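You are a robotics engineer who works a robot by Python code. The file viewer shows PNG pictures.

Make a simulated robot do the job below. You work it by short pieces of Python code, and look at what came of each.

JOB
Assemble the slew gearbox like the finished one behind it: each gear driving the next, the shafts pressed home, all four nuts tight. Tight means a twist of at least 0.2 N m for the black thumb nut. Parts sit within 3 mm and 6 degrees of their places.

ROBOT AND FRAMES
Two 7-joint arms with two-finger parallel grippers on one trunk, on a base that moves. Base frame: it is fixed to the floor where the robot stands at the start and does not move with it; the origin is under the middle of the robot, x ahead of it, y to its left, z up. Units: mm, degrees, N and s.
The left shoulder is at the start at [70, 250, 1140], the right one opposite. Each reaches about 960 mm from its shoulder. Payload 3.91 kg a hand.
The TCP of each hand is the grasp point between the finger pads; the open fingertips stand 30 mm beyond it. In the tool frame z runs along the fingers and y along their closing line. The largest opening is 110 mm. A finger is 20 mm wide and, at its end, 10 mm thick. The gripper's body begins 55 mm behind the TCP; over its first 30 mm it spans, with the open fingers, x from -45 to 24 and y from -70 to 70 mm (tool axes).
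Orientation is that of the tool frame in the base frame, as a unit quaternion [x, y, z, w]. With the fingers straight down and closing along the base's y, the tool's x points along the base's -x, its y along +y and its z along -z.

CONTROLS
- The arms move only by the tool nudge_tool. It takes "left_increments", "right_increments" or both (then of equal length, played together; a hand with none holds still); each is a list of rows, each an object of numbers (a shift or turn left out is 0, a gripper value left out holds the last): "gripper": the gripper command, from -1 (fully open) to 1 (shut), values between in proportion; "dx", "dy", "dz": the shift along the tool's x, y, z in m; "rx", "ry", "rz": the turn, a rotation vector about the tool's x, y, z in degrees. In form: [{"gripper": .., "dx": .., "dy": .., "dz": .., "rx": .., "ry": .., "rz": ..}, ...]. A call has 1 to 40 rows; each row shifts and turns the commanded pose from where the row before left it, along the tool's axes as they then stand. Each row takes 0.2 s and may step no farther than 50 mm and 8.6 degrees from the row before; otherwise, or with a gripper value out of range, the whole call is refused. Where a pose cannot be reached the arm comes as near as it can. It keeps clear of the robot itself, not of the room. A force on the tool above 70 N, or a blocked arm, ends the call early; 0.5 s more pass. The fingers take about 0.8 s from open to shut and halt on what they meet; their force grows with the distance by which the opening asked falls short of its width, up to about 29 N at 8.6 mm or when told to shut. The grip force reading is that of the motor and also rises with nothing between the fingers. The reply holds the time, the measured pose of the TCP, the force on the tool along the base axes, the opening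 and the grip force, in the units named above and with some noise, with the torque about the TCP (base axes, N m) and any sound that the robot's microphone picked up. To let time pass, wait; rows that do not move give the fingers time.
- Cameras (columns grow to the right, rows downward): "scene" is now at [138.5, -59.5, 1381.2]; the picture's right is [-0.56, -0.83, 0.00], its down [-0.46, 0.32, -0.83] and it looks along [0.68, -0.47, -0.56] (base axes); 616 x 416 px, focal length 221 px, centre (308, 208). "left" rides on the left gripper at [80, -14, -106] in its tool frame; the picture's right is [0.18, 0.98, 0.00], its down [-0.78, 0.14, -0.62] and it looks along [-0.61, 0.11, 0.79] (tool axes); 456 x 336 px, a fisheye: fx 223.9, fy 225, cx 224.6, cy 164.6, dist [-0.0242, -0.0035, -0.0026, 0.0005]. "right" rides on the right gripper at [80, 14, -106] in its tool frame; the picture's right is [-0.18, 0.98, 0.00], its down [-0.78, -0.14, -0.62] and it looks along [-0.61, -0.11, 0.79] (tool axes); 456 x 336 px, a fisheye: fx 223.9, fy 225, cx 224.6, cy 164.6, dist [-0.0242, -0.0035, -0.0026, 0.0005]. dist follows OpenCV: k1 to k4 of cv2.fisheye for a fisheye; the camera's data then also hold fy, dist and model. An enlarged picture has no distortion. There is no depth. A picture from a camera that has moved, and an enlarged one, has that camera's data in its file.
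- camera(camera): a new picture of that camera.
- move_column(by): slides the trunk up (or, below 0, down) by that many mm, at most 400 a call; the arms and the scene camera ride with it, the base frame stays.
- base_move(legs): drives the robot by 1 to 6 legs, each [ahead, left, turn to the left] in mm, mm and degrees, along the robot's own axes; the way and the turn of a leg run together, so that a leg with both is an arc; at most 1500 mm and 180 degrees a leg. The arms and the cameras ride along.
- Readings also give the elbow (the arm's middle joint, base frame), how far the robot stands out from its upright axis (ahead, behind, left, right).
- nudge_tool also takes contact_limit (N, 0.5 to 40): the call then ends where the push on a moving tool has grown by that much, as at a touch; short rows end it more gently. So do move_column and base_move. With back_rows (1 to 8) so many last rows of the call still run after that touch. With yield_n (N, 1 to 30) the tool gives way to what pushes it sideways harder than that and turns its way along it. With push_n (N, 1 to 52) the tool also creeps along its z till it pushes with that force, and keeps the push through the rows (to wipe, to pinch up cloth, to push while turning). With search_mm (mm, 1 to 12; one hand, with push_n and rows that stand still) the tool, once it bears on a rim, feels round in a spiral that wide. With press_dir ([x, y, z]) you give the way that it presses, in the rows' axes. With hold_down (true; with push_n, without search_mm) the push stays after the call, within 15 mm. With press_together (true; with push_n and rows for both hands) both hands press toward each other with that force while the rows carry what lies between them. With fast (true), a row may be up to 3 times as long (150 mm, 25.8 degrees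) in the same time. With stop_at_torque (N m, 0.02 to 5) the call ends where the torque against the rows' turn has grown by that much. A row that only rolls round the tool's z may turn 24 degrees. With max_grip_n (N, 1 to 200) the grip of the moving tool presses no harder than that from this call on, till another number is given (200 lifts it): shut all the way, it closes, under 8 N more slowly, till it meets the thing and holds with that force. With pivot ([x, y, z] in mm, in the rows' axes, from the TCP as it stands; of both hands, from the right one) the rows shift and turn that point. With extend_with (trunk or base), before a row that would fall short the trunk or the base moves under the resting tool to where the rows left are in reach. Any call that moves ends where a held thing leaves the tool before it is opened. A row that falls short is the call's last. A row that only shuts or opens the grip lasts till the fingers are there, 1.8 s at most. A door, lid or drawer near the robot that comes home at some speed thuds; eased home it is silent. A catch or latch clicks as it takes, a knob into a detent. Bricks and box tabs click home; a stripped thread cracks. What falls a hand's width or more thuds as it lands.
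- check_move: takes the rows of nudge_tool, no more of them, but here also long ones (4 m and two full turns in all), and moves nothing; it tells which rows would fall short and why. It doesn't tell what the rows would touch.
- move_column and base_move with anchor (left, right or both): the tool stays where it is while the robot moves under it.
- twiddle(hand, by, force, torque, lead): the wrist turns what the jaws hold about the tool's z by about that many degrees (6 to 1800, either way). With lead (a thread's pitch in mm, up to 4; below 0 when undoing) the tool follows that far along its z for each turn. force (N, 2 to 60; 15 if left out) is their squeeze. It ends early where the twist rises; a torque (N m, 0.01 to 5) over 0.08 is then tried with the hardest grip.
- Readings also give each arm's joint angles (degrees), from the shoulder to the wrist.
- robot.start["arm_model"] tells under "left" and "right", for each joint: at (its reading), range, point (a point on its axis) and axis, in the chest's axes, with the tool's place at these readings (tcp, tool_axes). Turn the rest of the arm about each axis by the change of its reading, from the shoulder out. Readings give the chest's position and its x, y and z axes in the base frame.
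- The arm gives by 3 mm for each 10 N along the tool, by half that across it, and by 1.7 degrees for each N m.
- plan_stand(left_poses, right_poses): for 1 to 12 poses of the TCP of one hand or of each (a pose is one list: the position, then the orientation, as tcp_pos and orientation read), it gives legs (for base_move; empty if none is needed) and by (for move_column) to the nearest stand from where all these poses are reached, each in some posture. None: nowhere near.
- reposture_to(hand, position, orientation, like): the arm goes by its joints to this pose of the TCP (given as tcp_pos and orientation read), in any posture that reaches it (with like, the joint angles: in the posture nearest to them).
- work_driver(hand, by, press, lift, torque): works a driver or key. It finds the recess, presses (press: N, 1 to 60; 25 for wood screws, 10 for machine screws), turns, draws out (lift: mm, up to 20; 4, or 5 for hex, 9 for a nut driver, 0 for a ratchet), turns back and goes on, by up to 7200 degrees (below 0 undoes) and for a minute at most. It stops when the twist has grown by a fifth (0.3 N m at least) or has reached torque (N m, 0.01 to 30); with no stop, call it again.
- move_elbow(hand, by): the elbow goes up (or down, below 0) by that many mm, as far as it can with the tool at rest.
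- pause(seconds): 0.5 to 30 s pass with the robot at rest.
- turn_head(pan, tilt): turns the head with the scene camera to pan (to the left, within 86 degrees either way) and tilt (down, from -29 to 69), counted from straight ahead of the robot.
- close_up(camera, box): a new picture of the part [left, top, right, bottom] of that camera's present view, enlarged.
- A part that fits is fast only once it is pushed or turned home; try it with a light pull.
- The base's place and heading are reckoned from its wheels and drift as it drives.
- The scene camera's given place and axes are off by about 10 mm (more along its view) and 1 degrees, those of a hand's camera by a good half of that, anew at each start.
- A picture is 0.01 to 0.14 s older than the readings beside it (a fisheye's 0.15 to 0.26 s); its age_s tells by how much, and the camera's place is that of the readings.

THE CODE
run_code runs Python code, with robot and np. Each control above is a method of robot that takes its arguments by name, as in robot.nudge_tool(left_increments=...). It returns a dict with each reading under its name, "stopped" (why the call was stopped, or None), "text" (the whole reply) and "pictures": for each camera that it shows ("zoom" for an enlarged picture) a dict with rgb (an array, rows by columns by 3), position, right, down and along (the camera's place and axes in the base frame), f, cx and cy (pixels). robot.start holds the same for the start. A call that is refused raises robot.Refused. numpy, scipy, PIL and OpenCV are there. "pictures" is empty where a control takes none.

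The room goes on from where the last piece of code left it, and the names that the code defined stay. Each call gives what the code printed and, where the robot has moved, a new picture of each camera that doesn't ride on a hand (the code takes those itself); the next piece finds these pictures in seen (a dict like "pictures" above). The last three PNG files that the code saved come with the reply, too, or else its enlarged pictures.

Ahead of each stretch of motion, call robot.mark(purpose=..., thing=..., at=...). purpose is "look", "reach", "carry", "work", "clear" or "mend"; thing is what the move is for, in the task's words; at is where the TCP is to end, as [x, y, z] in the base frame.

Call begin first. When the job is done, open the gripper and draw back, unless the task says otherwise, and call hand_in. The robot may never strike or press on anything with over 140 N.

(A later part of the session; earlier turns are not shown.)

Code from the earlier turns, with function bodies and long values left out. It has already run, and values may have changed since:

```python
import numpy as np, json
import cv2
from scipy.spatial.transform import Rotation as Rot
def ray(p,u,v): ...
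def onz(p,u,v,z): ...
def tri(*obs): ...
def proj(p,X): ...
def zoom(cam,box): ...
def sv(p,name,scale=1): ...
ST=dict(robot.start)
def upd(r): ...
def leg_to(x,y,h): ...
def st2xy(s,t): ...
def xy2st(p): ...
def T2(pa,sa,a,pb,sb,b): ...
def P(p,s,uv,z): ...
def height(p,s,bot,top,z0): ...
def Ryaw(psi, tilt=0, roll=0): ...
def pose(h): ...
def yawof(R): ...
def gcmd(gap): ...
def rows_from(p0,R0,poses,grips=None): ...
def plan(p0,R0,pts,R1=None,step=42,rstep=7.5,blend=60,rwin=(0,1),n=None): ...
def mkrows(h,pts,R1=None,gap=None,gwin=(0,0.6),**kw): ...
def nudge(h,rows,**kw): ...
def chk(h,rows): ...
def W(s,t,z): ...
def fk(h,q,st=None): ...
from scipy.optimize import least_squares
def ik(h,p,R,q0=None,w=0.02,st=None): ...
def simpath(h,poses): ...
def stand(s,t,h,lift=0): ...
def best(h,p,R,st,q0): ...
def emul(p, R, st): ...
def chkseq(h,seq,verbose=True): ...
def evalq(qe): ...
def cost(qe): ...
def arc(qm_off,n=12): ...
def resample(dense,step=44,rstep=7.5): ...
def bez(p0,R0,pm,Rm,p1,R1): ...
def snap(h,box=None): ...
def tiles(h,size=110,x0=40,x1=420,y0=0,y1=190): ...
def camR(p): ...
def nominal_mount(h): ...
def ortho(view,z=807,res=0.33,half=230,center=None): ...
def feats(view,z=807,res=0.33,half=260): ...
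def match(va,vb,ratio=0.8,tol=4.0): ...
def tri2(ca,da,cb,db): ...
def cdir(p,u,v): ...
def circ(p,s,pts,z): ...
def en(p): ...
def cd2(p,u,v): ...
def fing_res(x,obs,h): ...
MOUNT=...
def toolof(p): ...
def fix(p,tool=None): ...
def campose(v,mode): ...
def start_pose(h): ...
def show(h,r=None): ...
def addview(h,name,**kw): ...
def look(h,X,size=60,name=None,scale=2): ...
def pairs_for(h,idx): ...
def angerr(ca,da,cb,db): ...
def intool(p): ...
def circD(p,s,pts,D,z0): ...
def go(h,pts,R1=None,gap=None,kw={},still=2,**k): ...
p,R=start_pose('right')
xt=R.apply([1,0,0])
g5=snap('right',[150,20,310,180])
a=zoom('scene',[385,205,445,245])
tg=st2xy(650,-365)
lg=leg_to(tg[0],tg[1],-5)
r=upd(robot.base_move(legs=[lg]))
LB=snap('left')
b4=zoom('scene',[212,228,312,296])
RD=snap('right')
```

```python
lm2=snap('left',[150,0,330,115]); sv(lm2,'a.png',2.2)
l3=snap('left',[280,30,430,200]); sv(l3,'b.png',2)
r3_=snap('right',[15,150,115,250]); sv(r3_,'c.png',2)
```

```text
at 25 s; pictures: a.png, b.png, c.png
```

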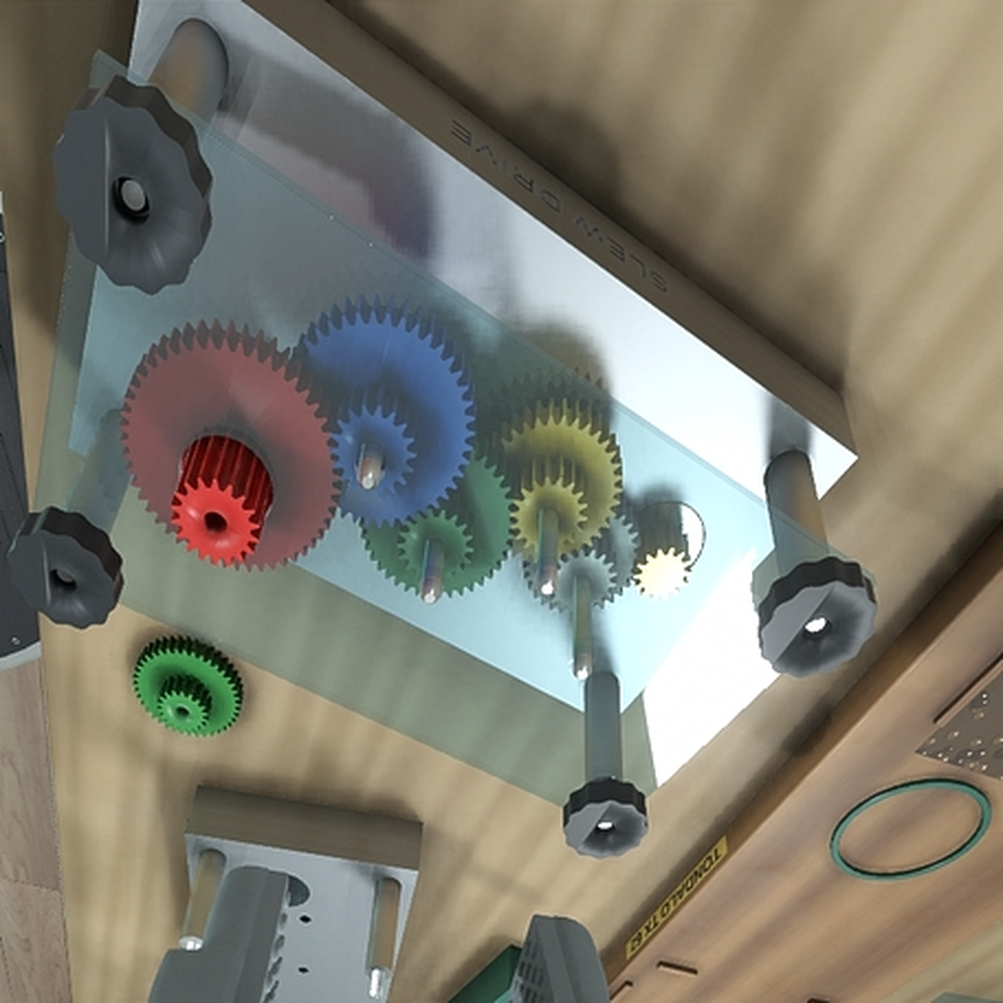

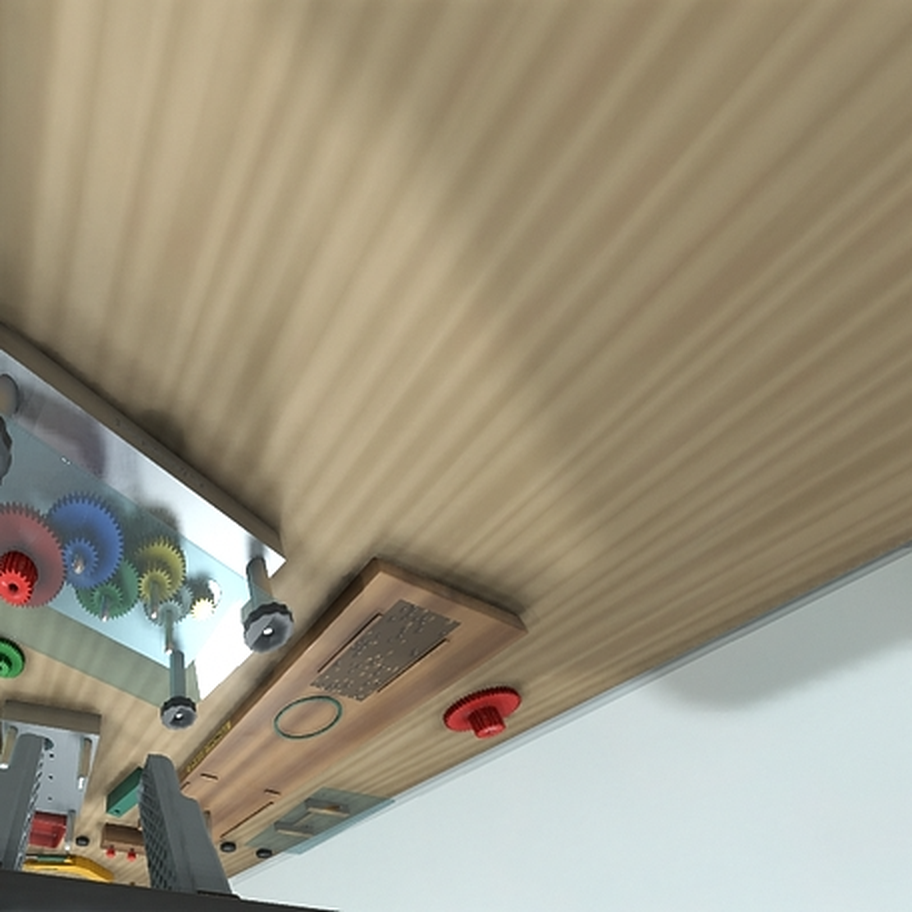

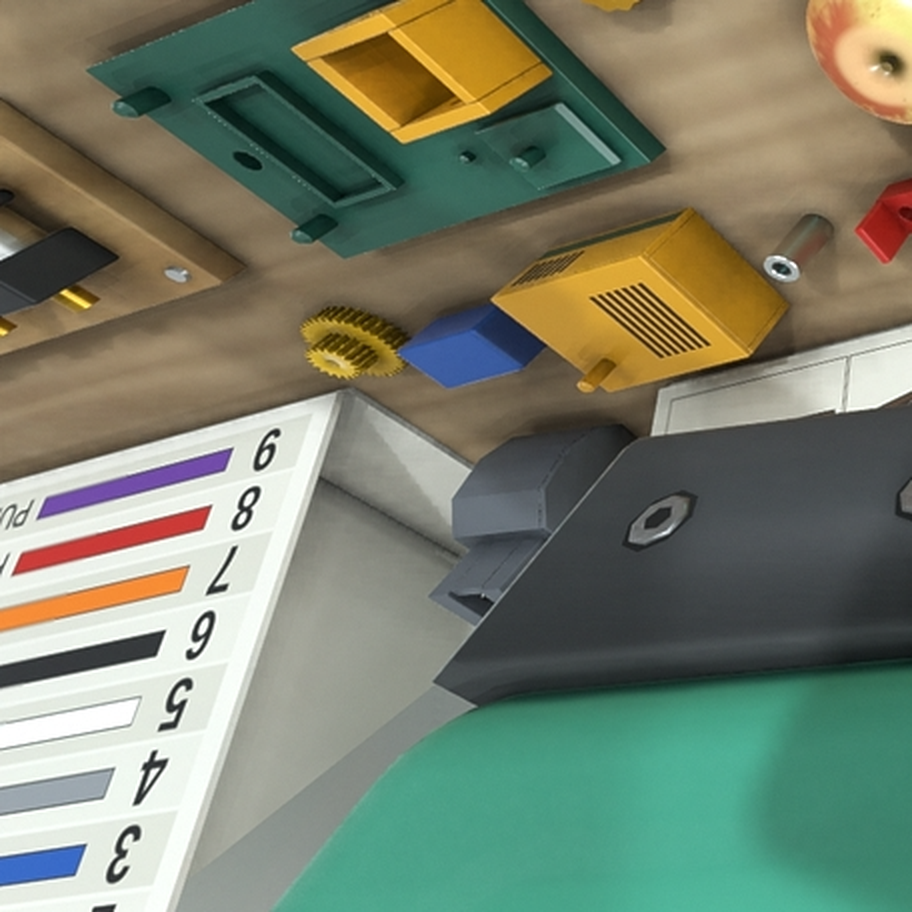

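```python
ZB=828
for k,uv in [('hm',(262,437)),('h1',(342,392)),('h2',(421,434)),('h3',(514,371)),('h4',(607,418)),('h5',(711,346))]: print(k,P(b4,1.7,uv,ZB),P(b4,1.7,uv,ZB+7))
hm=P(b4,1.7,(262,437),ZB+5)
robot.mark(purpose='carry',thing='motor into the big hole of the base',at=[float(hm[0]),float(hm[1]),862])
go('right',[[hm[0],hm[1],968]],Ryaw(-10)); print(ST['right_joint angles'],ST['right_elbow'])
RE=snap('right'); sv(RE,'a.png',2)
```

```text
hm [ 858.7 -318.3  828. ] [ 853.7 -319.6  835. ]
h1 [ 867.1 -339.8  828. ] [ 862.1 -340.8  835. ]
h2 [ 848.2 -359.3  828. ] [ 843.4 -360.1  835. ]
h3 [ 861.3 -385.6  828. ] [ 856.3 -386.   835. ]
h4 [ 839.7 -408.   828. ] [ 835.  -408.1  835. ]
h5 [ 854.7 -439.1  828. ] [ 849.8 -438.8  835. ]
right t 28.6 pos [ 855.13 -316.85  963.83] rd-cam [-0.23 -1.65 -0.23] yaw -10.16 lean [ 0.14 -0.09] F [0.3, -0.5, -0.1] T [0.02, -0.02, 0.05] gap 12.0 gf 29.4 stopped: None
[85.7, 2.6, -82.1, 90.3, -94.7, 97.6, -88.3] [776.5, -681.2, 1108.7]
at 29 s; pictures: scene, a.png
```

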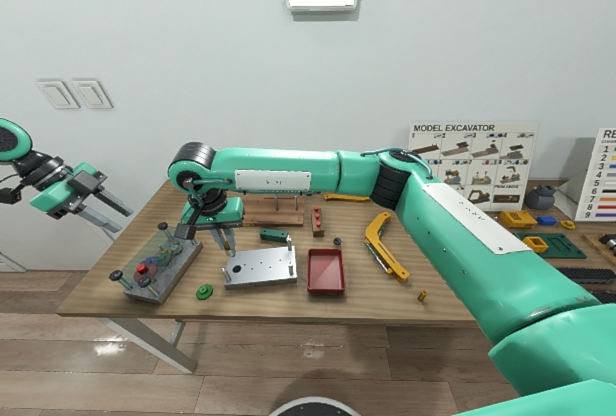

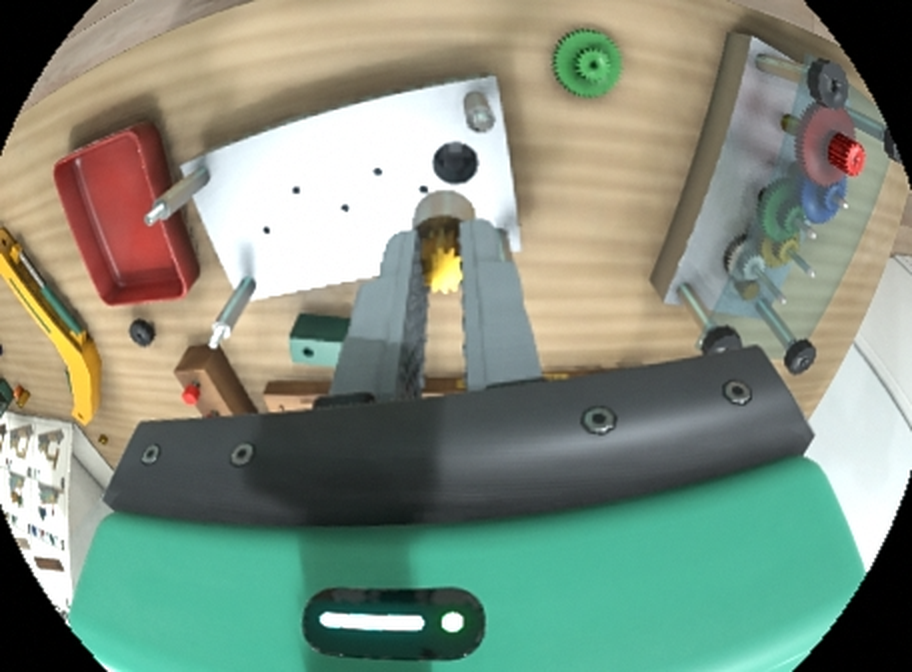

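```python
e1=fix(snap('right',[120,30,260,170])); sv(e1,'a.png',2)
e2=fix(snap('right',[190,60,262,132])); sv(e2,'b.png',2)
e3=fix(snap('right',[345,35,445,170])); sv(e3,'c.png',2)
ve=addview('right','E',z=828)
```

```text
at 29 s; pictures: a.png, b.png, c.png
```

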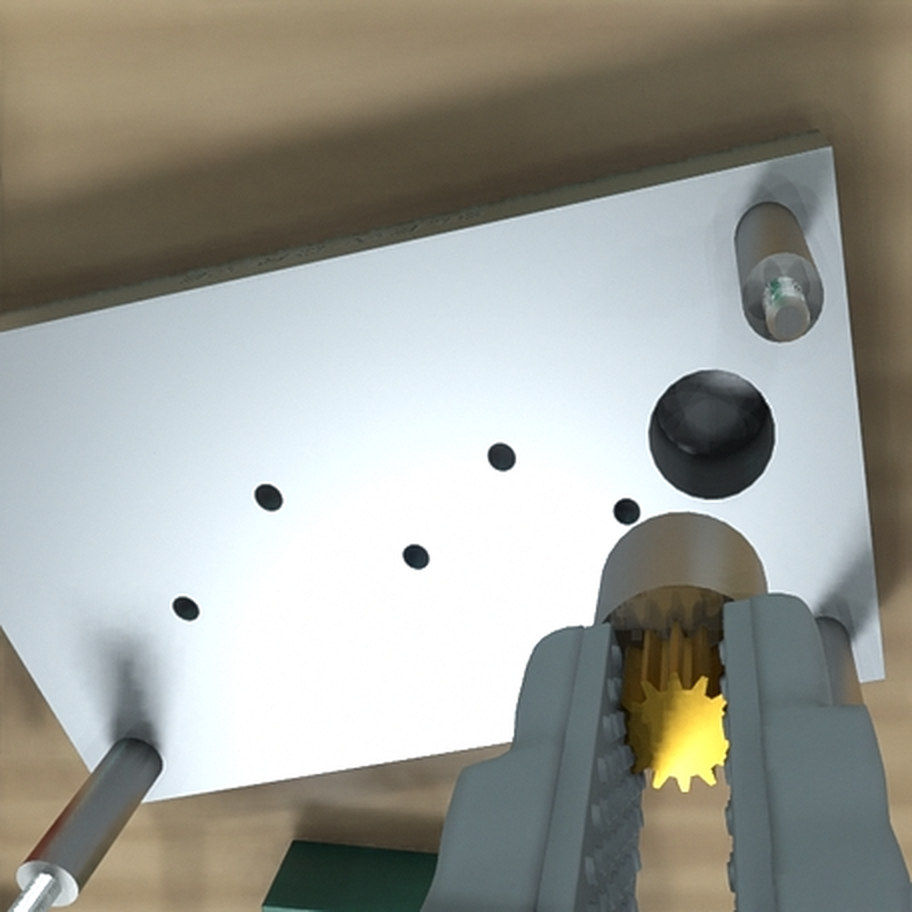

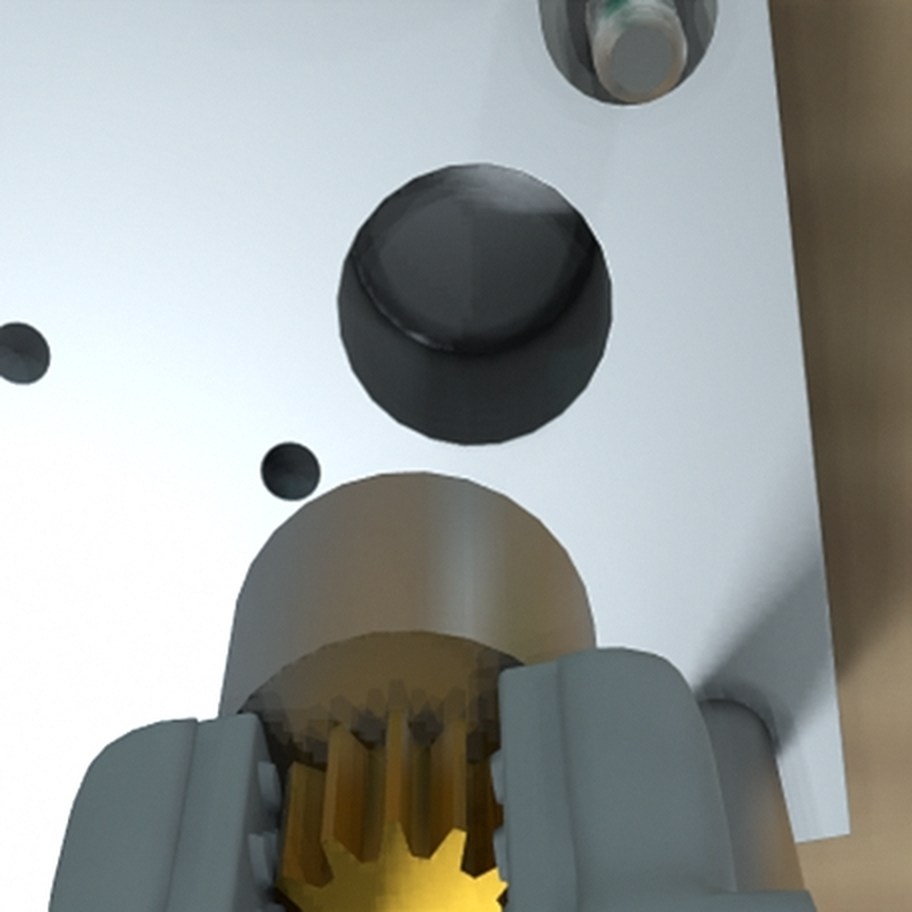

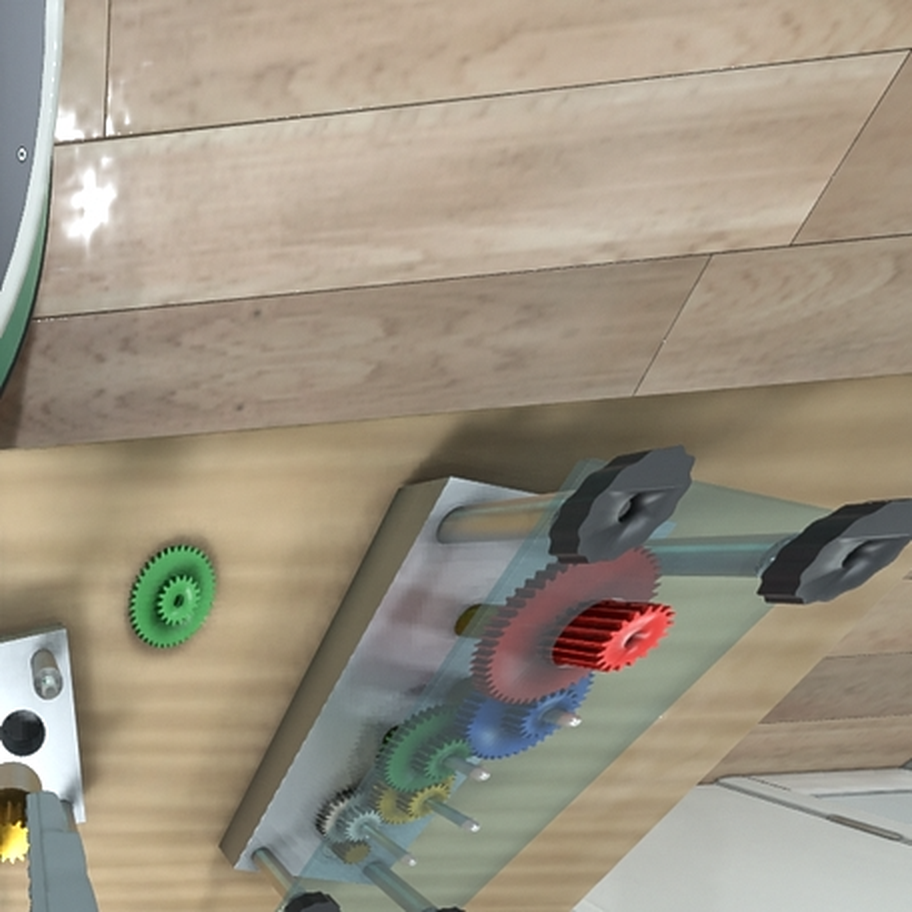

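```python
def onzN(p,uv,z):
    uv=np.atleast_2d(uv); d=np.c_[(uv[:,0]-p['cx'])/p['f'],(uv[:,1]-p['cy'])/p['f'],np.ones(len(uv))]@np.stack([p['right'],p['down'],p['along']]); o=np.array(p['position'],float)
    return o+d*((z-o[2])/d[:,2])[:,None]
def fitc(Q):
    Q=Q[:,:2]; keep=np.ones(len(Q),bool)
    for it in range(4):
        A=np.c_[2*Q[keep],np.ones(keep.sum())]; x=np.linalg.lstsq(A,(Q[keep]**2).sum(1),rcond=None)[0]; r=np.sqrt(x[2]+x[:2]@x[:2])
        e=np.abs(np.linalg.norm(Q-x[:2],axis=1)-r); keep=e<max(2.5*np.median(e),0.03)
    return x[:2],2*r,float(np.median(e))
def darkblobs(p,thr=None,amin=25,up=3):
    g=cv2.cvtColor(p['rgb'],cv2.COLOR_RGB2GRAY); g=cv2.resize(g,None,fx=up,fy=up,interpolation=cv2.INTER_CUBIC)
    m=(g<(thr or 140)).astype(np.uint8); cs,_=cv2.findContours(m,cv2.RETR_LIST,cv2.CHAIN_APPROX_NONE); out=[]
    for c in cs:
        a=cv2.contourArea(c)/up**2
        if a>amin and len(c)>20: out.append((c[:,0,:]+.5)/up-.5)
    return out
def holes(p,z,thr=None,dmin=3.5,dmax=30):
    out=[]
    for c in darkblobs(p,thr):
        ctr,D,e=fitc(onzN(p,c,z))
        if dmin<D<dmax and e<0.02*D+0.02: out.append((ctr,D,e,c))
    return out
H=holes(e1,828); H.sort(key=lambda h:-h[0][1])
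with np.printoptions(precision=2):
    for c,D,e,_ in H: print(c,round(D,2),round(e,3))
    Cs=np.array([h[0] for h in H]); print(np.linalg.norm(np.diff(Cs,axis=0),axis=1))
    print('corners',P(e1,2,(833,146),828),P(e1,2,(885,680),828),P(e1,2,(137,803),828), np.linalg.norm(P(e1,2,(833,146),828)-P(e1,2,(885,680),828)))
    t2_=intool(e2)
    print('can bottom (tool)',[circ(t2_,2,[(238,600),(270,533),(350,481),(420,472),(490,485),(555,537),(588,600)],z) for z in (54,56,58)])
    print('can top (tool)',[circ(t2_,2,[(242,712),(300,660),(400,632),(470,640),(523,665)],z) for z in (31,33,35)])
```

```text
[ 859.17 -312.93] 25.01 0.041
[ 867.32 -334.62] 5.39 0.03
[ 848.24 -354.  ] 5.4 0.026
[ 860.8  -380.37] 5.33 0.034
[ 839.   -402.62] 5.4 0.039
[ 853.77 -433.4 ] 5.41 0.036
[23.16 27.2  29.21 31.14 34.14]
corners [ 820.33 -276.63  828.  ] [ 924.17 -294.1   828.  ] [ 893.1 -475.8  828. ] 105.29213340744215
can bottom (tool) [(array([1.5 , 0.27]), np.float64(23.519775907489873)), (array([0.62, 0.09]), np.float64(23.826430903683338)), (array([-0.26, -0.08]), np.float64(24.13308589987682))]
can top (tool) [(array([1.26, 0.11]), np.float64(23.048359591436274)), (array([ 0.22, -0.09]), np.float64(23.40187374935695)), (array([-0.82, -0.3 ]), np.float64(23.75538790727769))]
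at 29 s; pictures: none, as the robot has not moved
```

```python
BH=Cs.copy()
go('right',[[BH[0][0],BH[0][1],900]],Ryaw(-10))
e4=fix(snap('right',[110,50,270,210])); sv(e4,'a.png',2)
e5=fix(snap('right',[187,70,259,142])); sv(e5,'b.png',2)
with np.printoptions(precision=2):
    for c,D,e,_ in holes(e4,828): print(c,round(D,2),round(e,3))
```

```text
right t 29.9 pos [ 858.85 -314.98  900.2 ] rd-cam [-0.15 -0.52  0.8 ] yaw -9.88 lean [-0.14  0.03] F [-0.3, 0.1, -0.7] T [0.01, 0.0, 0.02] gap 12.0 gf 29.1 stopped: None
[ 851.64 -432.98] 5.44 0.038
[ 858.78 -380.25] 5.32 0.032
[ 837.01 -402.26] 5.43 0.026
[ 846.33 -353.93] 5.37 0.026
at 30 s; pictures: scene, a.png, b.png
```

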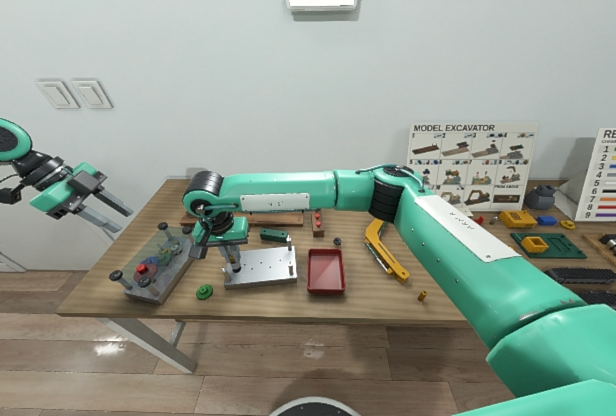

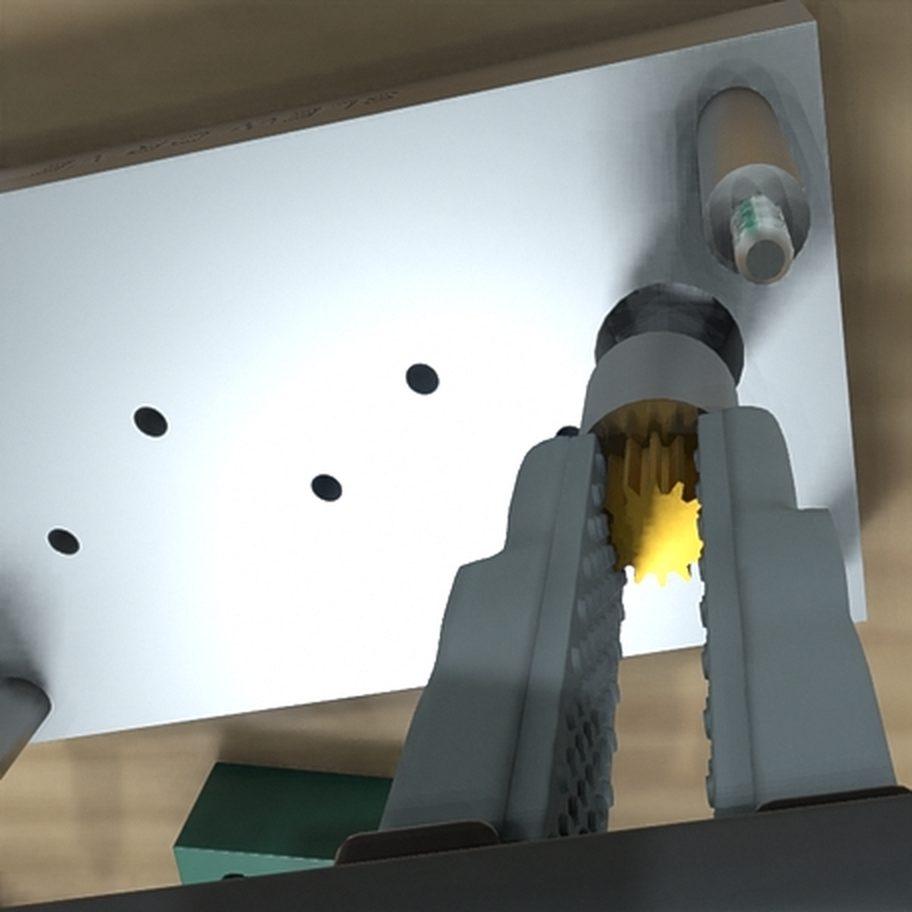

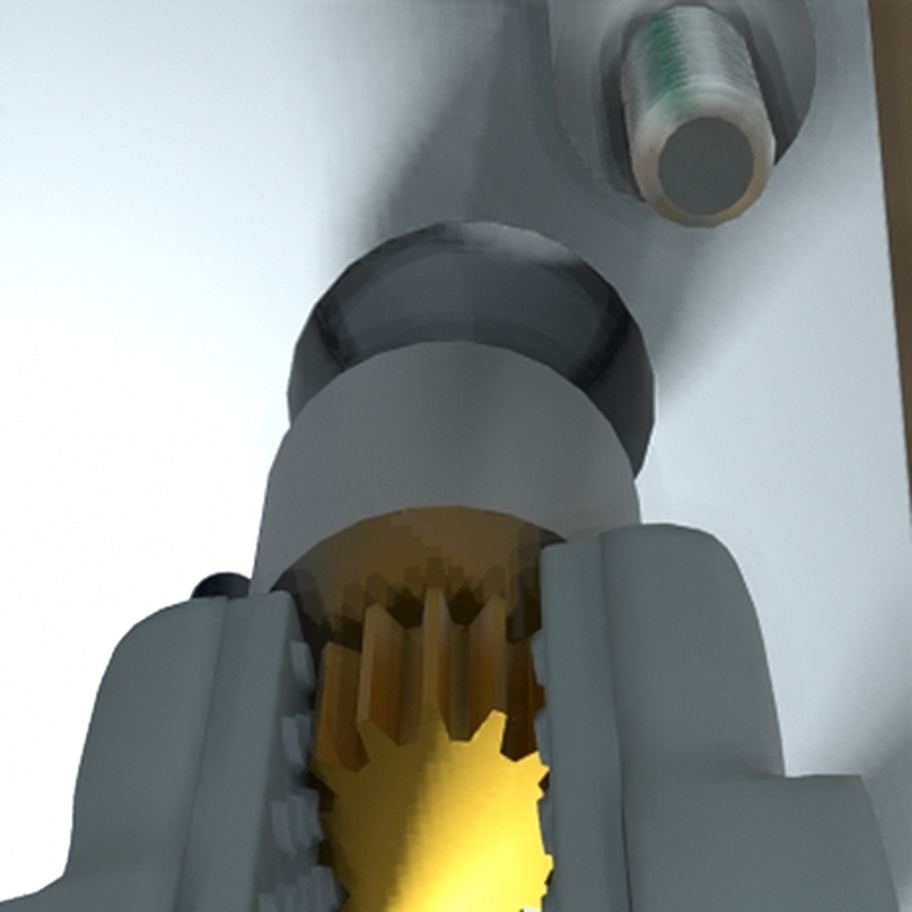

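```python
SC=1/1.003
BM=(BH-BH[0])*SC          # base model: motor hole at origin, world-like axes
BASE=dict(o=BH[0].copy(),a=0.,z=828.5)
def bpt(i,B=None,dz=0):
    B=B or BASE; m=BM[i] if np.isscalar(i) else np.array(i); c,s_=np.cos(B['a']),np.sin(B['a'])
    return np.r_[B['o']+np.array([[c,-s_],[s_,c]])@m,B['z']+dz]
def basefit(p,thr=None,extra=[],tol=7,verbose=True):
    ob=[]
    for c,D,e,cont in holes(p,BASE['z'],thr):
        d=[np.linalg.norm(bpt(i)[:2]-c) for i in range(6)]; i=int(np.argmin(d))
        if d[i]<tol and abs(D-(25 if i==0 else 5.4))<0.8: ob.append((BM[i],0,proj(p,np.r_[c,BASE['z']])[0]))
    ob+=extra
    def f(x):
        B=dict(o=x[:2],a=x[2],z=x[3]); return np.r_[np.concatenate([onzN(p,uv,x[3]+dz)[0,:2]-bpt(m,B)[:2] for m,dz,uv in ob]),0.05*(x[3]-BASE['z']),5*(x[2]-BASE['a'])]
    s=least_squares(f,np.r_[BASE['o'],BASE['a'],BASE['z']]); B=dict(o=s.x[:2],a=s.x[2],z=s.x[3])
    if verbose:
        with np.printoptions(precision=2): print('base fit',len(ob),'pts',B['o'],'ang %.2f z %.2f'%(np.degrees(B['a']),B['z']),'res %.2f'%np.abs(s.fun[:-2]).max())
    return B
B=basefit(e4); p,R=start_pose('right')
tgt=R.inv().apply(bpt(0,B)-p); print('hole in tool',np.round(tgt,2))
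print('check',circ(intool(e5),2,[(288,400),(310,310),(400,236),(470,221),(560,250),(632,315),(655,400),(640,470)],tgt[2]))
```

```text
base fit 4 pts [ 857.45 -313.13] ang -0.16 z 827.71 res 0.04
hole in tool [ 1.5  1.6 72.5]
check (array([1.3, 1.5]), np.float64(25.28961899159898))
at 30 s; pictures: none, as the robot has not moved
```

```python
BASE=B; p_start=p
rows=[dict(dx=0.0013,dy=0.00155,dz=0.006),dict(dz=0.006),dict(dz=0.005),dict(dz=0.008),dict(dz=0.008),dict(dz=0.004),dict(dz=0.002),dict(dz=0.002),dict(),dict()]
r=nudge('right',rows,contact_limit=6); print(r['text'][:300])
e6=fix(snap('right',[110,50,270,210])); sv(e6,'a.png',2); B=basefit(e6); p,R=start_pose('right'); print('hole in tool',np.round(R.inv().apply(bpt(0,B)-p),2))
```

```text
right t 32.3 pos [ 857.73 -313.78  862.54] rd-cam [-1.23 -0.62 -0.04] yaw -9.89 lean [-0.09 -0.13] F [0.8, -0.5, -1.2] T [0.0, -0.03, 0.02] gap 12.0 gf 29.4 stopped: None
t: 32.3
left_tcp_pos: [933.6, -94.2, 1028.3]
left_orientation: [0.749, 0.625, -0.169, 0.137]
left_force: [-0.7, -0.8, 0.1]
left_mean force: [0.4, 0.27, -0.41]
left_torque: [-0.01, 0.02, -0.01]
left_finger_gap: 40.4
left_gripper_force: 0.0
left_joint angles: [76.1, 63.0, -61.3, 97.3, 108.0, -94.6, -5
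base fit 3 pts [ 857.71 -313.43] ang 0.04 z 829.04 res 0.02
hole in tool [ 0.   0.4 33.5]
at 32 s; pictures: scene, a.png
```

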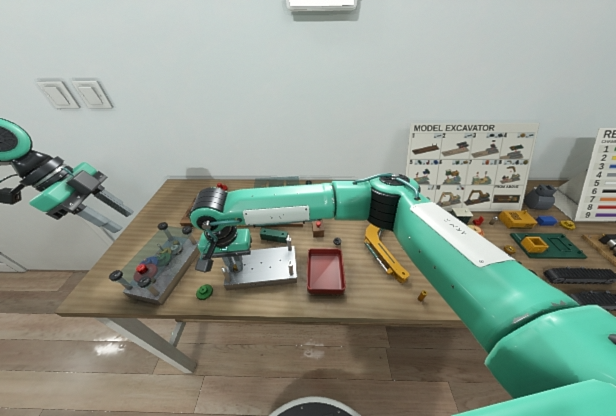

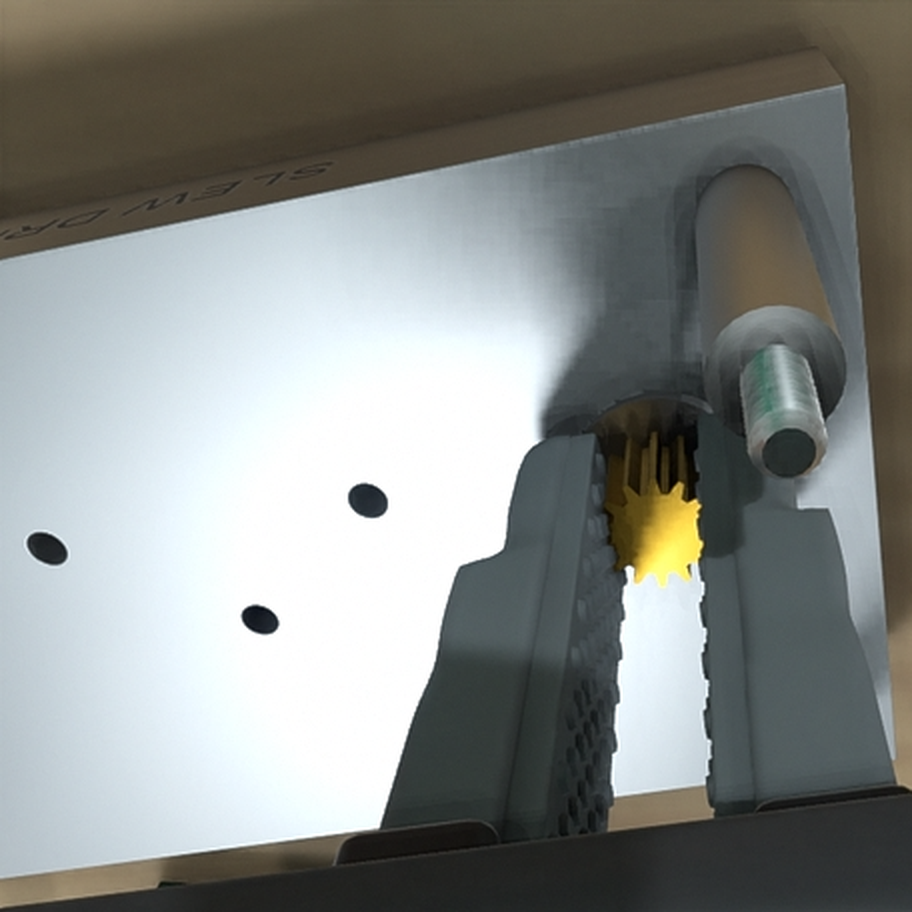

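```python
r=nudge('right',[dict(dz=0.001)]*4+[dict(),dict()],contact_limit=8); print(r.get('right_mean force'))
e6=fix(snap('right',[110,50,270,210])); B=basefit(e6); p,R=start_pose('right'); print('hole in tool',np.round(R.inv().apply(bpt(0,B)-p),2))
e7=snap('right',[187,100,259,172]); sv(e7,'a.png',2)
```

```text
right t 33.7 pos [ 858.17 -313.99  858.81] rd-cam [-0.97  0.89  1.19] yaw -9.96 lean [ 0.1  -0.14] F [2.9, -1.2, 5.0] T [-0.04, -0.11, 0.02] gap 12.0 gf 29.0 stopped: None
[3.54, -1.36, 4.9]
base fit 3 pts [ 858.36 -313.79] ang 0.02 z 827.60 res 0.01
hole in tool [-0.1  0.3 31.2]
at 34 s; pictures: scene, a.png
```

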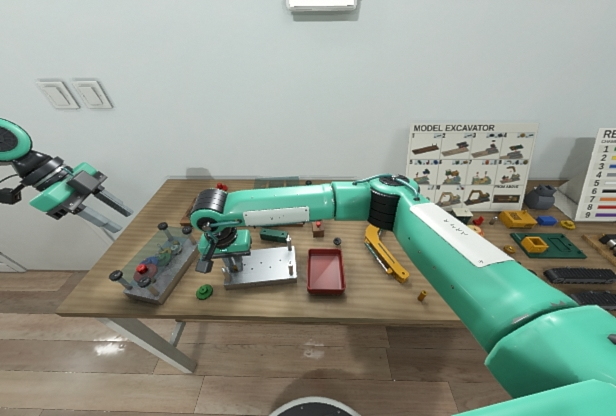

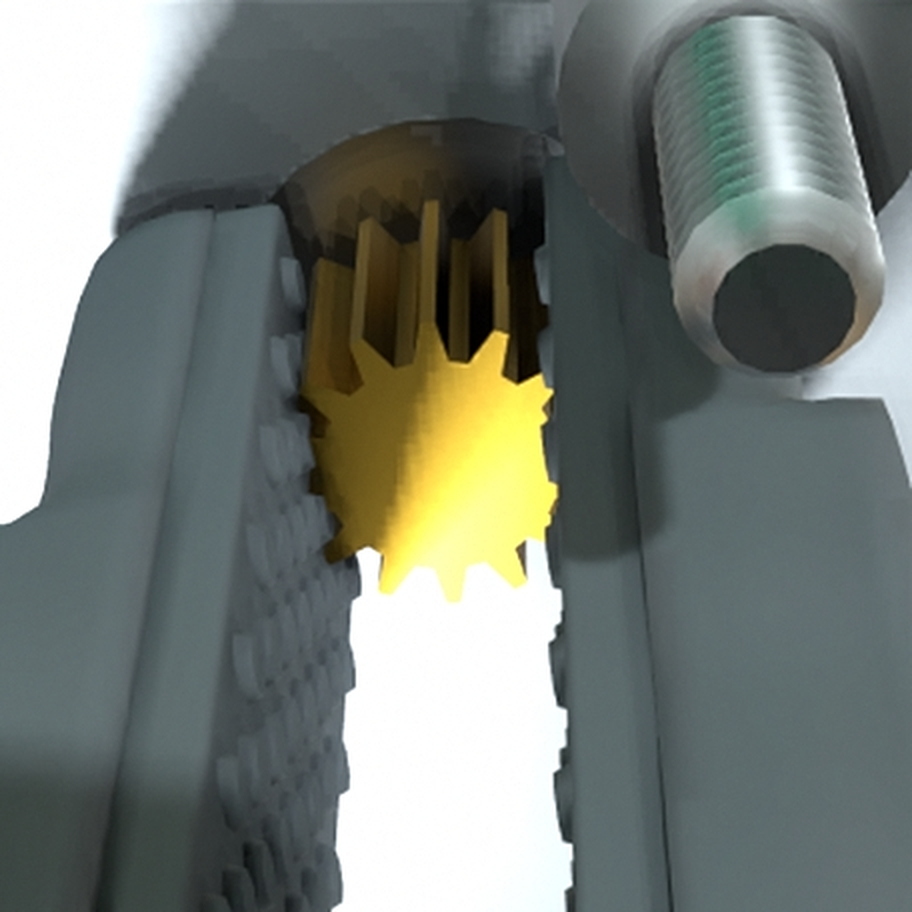

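```python
print([P(intool(e5),2,uv,18.4) for uv in [(430,704),(497,712),(545,770)]],[P(intool(e7),2,uv,18.4) for uv in [(428,323),(500,332),(552,392)]])
BASE=dict(o=np.array([858.,-313.4]),a=0.,z=828.3)
robot.mark(purpose='clear',thing='motor',at=[858,-313.5,935])
nudge('right',[dict(gripper=gcmd(24),dz=-0.001)])
p,R=start_pose('right')
robot.mark(purpose='reach',thing='first shaft in the wooden block',at=[618,-931,885])
go('right',[p+[0,0,95],[618,-931,950]],Ryaw(-32),gap=18,gwin=(0.3,0.8),rwin=(0.15,1),blend=45)
RF=snap('right'); sv(RF,'a.png',2)
b5=zoom('scene',[222,240,282,280]); sv(b5,'b.png',1.5)
```

```text
[array([ 7.7,  0.6, 18.4]), array([ 6.6,  3.9, 18.4]), array([ 2.9,  5.7, 18.4])] [array([ 7.7,  0.6, 18.4]), array([ 6.6,  3.9, 18.4]), array([ 3. ,  5.9, 18.4])]
right t 34.5 pos [ 855.18 -313.44  859.34] rd-cam [ 0.12 -0.66  0.86] yaw -9.94 lean [-0.38 -0.08] F [0.8, 0.1, 0.4] T [0.01, 0.01, 0.02] gap 24.4 gf 0.3 stopped: None
right t 39.6 pos [ 622.41 -932.88  944.47] rd-cam [-1.71 -1.42  0.73] yaw -32.07 lean [0.19 0.03] F [-0.2, -1.2, -0.2] T [0.02, 0.0, -0.03] gap 18.6 gf 0.1 stopped: None
at 40 s; pictures: scene, a.png, b.png
```

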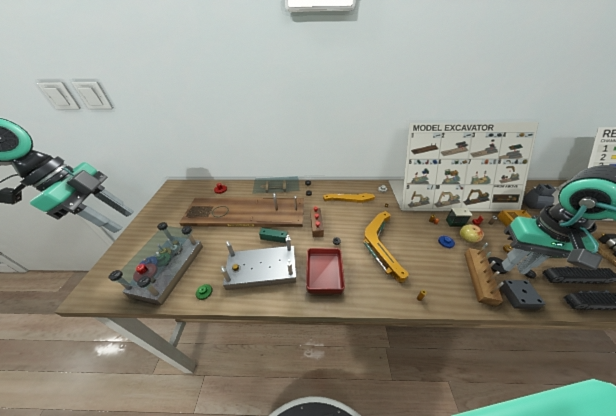

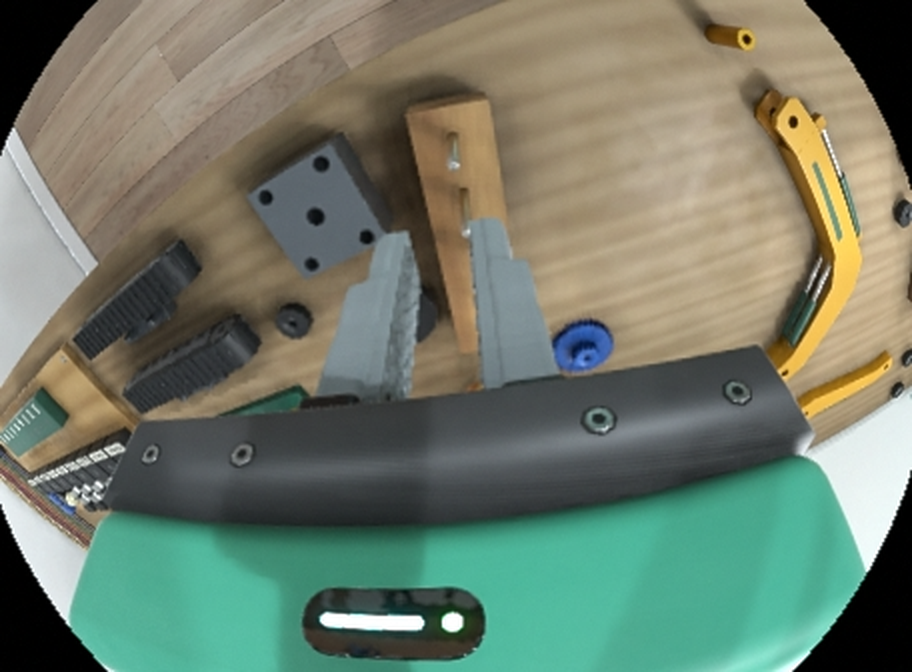

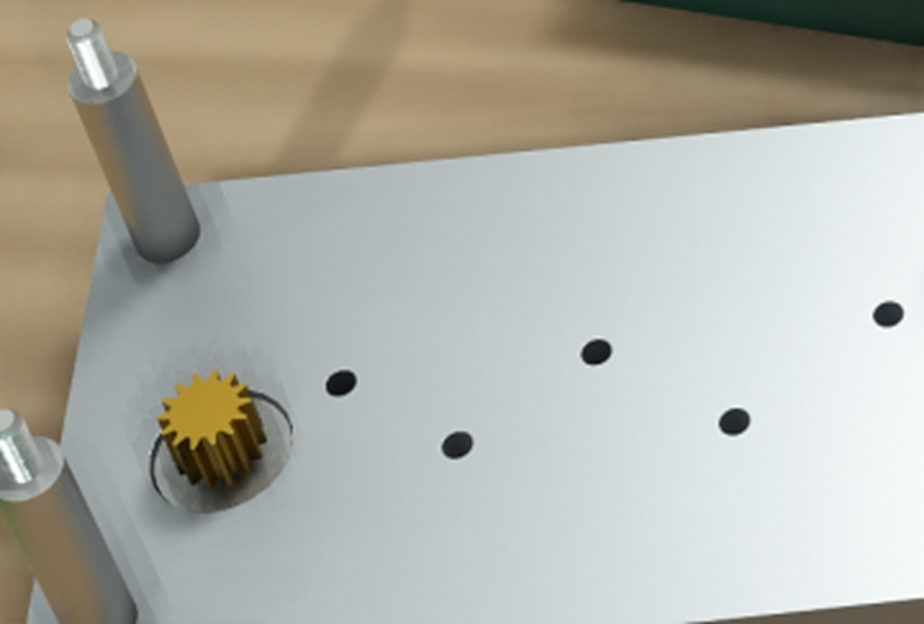

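```python
EST={}
def meas(h):
    pc,Rc=toolof(snap(h)); pr,Rr=pose(h); Rc=Rot.from_matrix(Rc)
    return (pc+pr)/2, Rc*Rot.from_rotvec((Rc.inv()*Rr).as_rotvec()/2)
def apply_rows(p,R,rows):
    for r in rows:
        p=p+R.apply([1000*r.get('dx',0),1000*r.get('dy',0),1000*r.get('dz',0)]); R=R*Rot.from_rotvec([r.get('rx',0),r.get('ry',0),r.get('rz',0)],degrees=True)
    return p,R
def est_update(h,rows,free):
    pm,Rm=meas(h)
    if h in EST and free:
        pp,Rp=apply_rows(*EST[h],rows); dp=pm-pp; dr=(Rp.inv()*Rm).as_rotvec()
        k=0.5 if np.linalg.norm(dp)<2.5 else 0.85; kr=0.35 if np.degrees(np.linalg.norm(dr))<0.8 else 0.9
        EST[h]=(pp+k*dp,Rp*Rot.from_rotvec(kr*dr)); return dp,np.degrees(dr)
    EST[h]=(pm,Rm); return None
def start_pose(h):
    if h not in EST: EST[h]=meas(h)
    return EST[h]
def show(h,r=None):
    p,R=start_pose(h); z=R.as_matrix()[:,2]
    with np.printoptions(precision=2):
        print(h,'t',ST['t'],'pos',p,'yaw %.2f'%yawof(R),'lean',np.degrees(z[:2]),'F',ST[h+'_force'],'T',ST[h+'_torque'],'gap',ST[h+'_finger_gap'],'gf',ST[h+'_gripper_force'],'stopped:',ST['stopped'])
def nudge(h,rows,**kw):
    start_pose(h)
    r=upd(robot.nudge_tool(**{h+'_increments':rows},**kw))
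    free=r['stopped'] is None and not any(k in kw for k in ('push_n','yield_n','pivot','search_mm'))
    inn=est_update(h,rows,free); show(h)
    if inn is not None: print('   innov',np.round(inn[0],1),np.round(inn[1],2).tolist())
    known=('t:','left','right','trunk','robot x','stands','chest','head')
    extra=[l for l in r['text'].split('\n') if l.strip() and not l.startswith(known)]
    if extra: print('   >>',extra)
    if h+'_mean force' in r: print('   meanF',r[h+'_mean force'])
    return r
def fix(p,tool=None):
    h=p['hand']; pt,Rt=start_pose(h); Rt=Rt.as_matrix()
    q=dict(p); q['raw']=p.get('raw',p); Rc=Rt@MOUNT[h][1]
    q['position']=pt+Rt@MOUNT[h][0]; q['right'],q['down'],q['along']=Rc[:,0],Rc[:,1],Rc[:,2]; return q
show('right')
f1=fix(snap('right',[192,45,264,117])); sv(f1,'a.png',2)
s6=zoom('scene',[465,245,525,310]); sv(s6,'b.png',1.5)
```

```text
right t 39.6 pos [ 621.55 -933.59  944.83] yaw -32.11 lean [0.15 0.  ] F [-0.2, -1.2, -0.2] T [0.02, 0.0, -0.03] gap 18.6 gf 0.1 stopped: None
at 40 s; pictures: a.png, b.png
```

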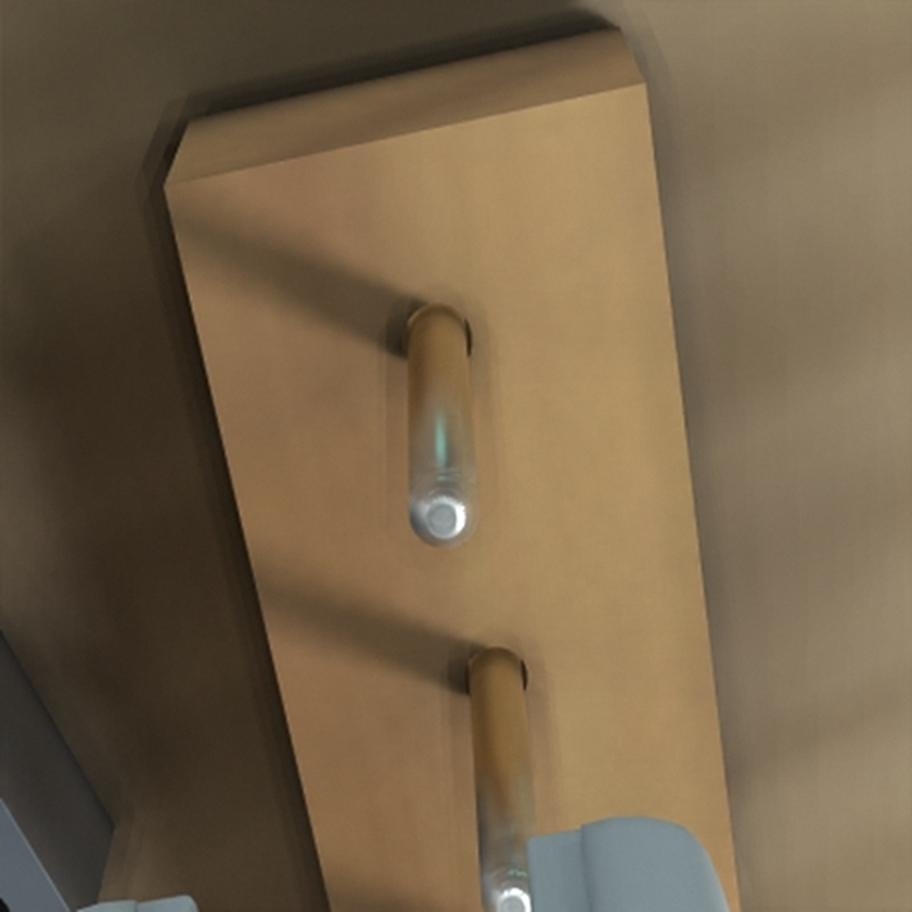

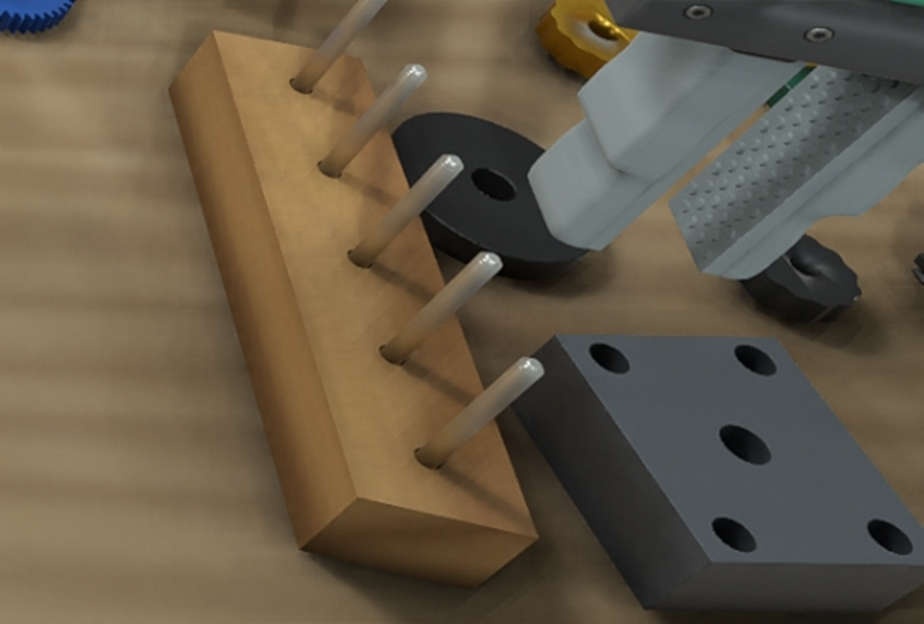

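```python
with np.printoptions(precision=2):
    print('block',height(f1,2,(617,27),(644,84),800),height(f1,2,(189,121),(164,186),800))
    for zb in (822,825,828):
        print(zb,height(f1,2,(437,338),(443,518),zb),height(f1,2,(496,678),(514,905),zb),'spacing',np.linalg.norm(P(f1,2,(437,338),zb)-P(f1,2,(496,678),zb)),'width',np.linalg.norm(P(f1,2,(644,84),zb)-P(f1,2,(164,186),zb)))
    print('scene',[height(s6,1.5,a,b,830) for a,b in [((428,457),(533,365)),((393,354),(492,260)),((360,259),(453,162)),((329,168),(416,72))]])
```

```text
block (array([ 607.89, -893.82,  800.  ]), np.float64(29.236378058600394)) (array([ 587.28, -927.65,  800.  ]), np.float64(28.378519260997905))
822 (array([ 612.3 , -919.85,  822.  ]), np.float64(49.29866987974765)) (array([ 638.87, -936.08,  822.  ]), np.float64(48.47687871976336)) spacing 31.12822470881159 width 40.97444333033819
825 (array([ 611.73, -919.39,  825.  ]), np.float64(48.632761015120536)) (array([ 637.94, -935.39,  825.  ]), np.float64(47.82207031727137)) spacing 30.707755742320874 width 40.42097515151334
828 (array([ 611.16, -918.92,  828.  ]), np.float64(47.96685215049354)) (array([ 637.01, -934.71,  828.  ]), np.float64(47.16726191477926)) spacing 30.2872867758302 width 39.867506972688325
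scene [(array([ 613.17, -937.19,  830.  ]), np.float64(47.00420787564667)), (array([ 639.31, -953.43,  830.  ]), np.float64(46.979196858828686)), (array([ 665.37, -969.38,  830.  ]), np.float64(47.2884616398394)), (array([ 692.19, -985.99,  830.  ]), np.float64(46.50281685416553))]
at 40 s; pictures: none, as the robot has not moved
```

```python
SH=[np.array([611.1,-918.9])+i*30*np.array([np.cos(np.radians(-31.4)),np.sin(np.radians(-31.4))]) for i in range(5)]
robot.mark(purpose='reach',thing='first shaft in the wooden block',at=[611,-919,884])
go('right',[[*SH[0],918],[*SH[0],884]],Ryaw(-32),blend=15,step=25)
f2=fix(snap('right',[182,70,262,150])); sv(f2,'a.png',2)
```

```text
right t 40.9 pos [ 610.28 -917.65  886.99] yaw -32.04 lean [0.05 0.  ] F [0.9, -0.3, -0.4] T [0.02, -0.02, 0.02] gap 18.6 gf 0.2 stopped: None
   innov [-1.   1.5  3.5] [-0.08, -0.12, 0.11]
   meanF [-0.35, -0.2, -0.28]
at 41 s; pictures: scene, a.png
```

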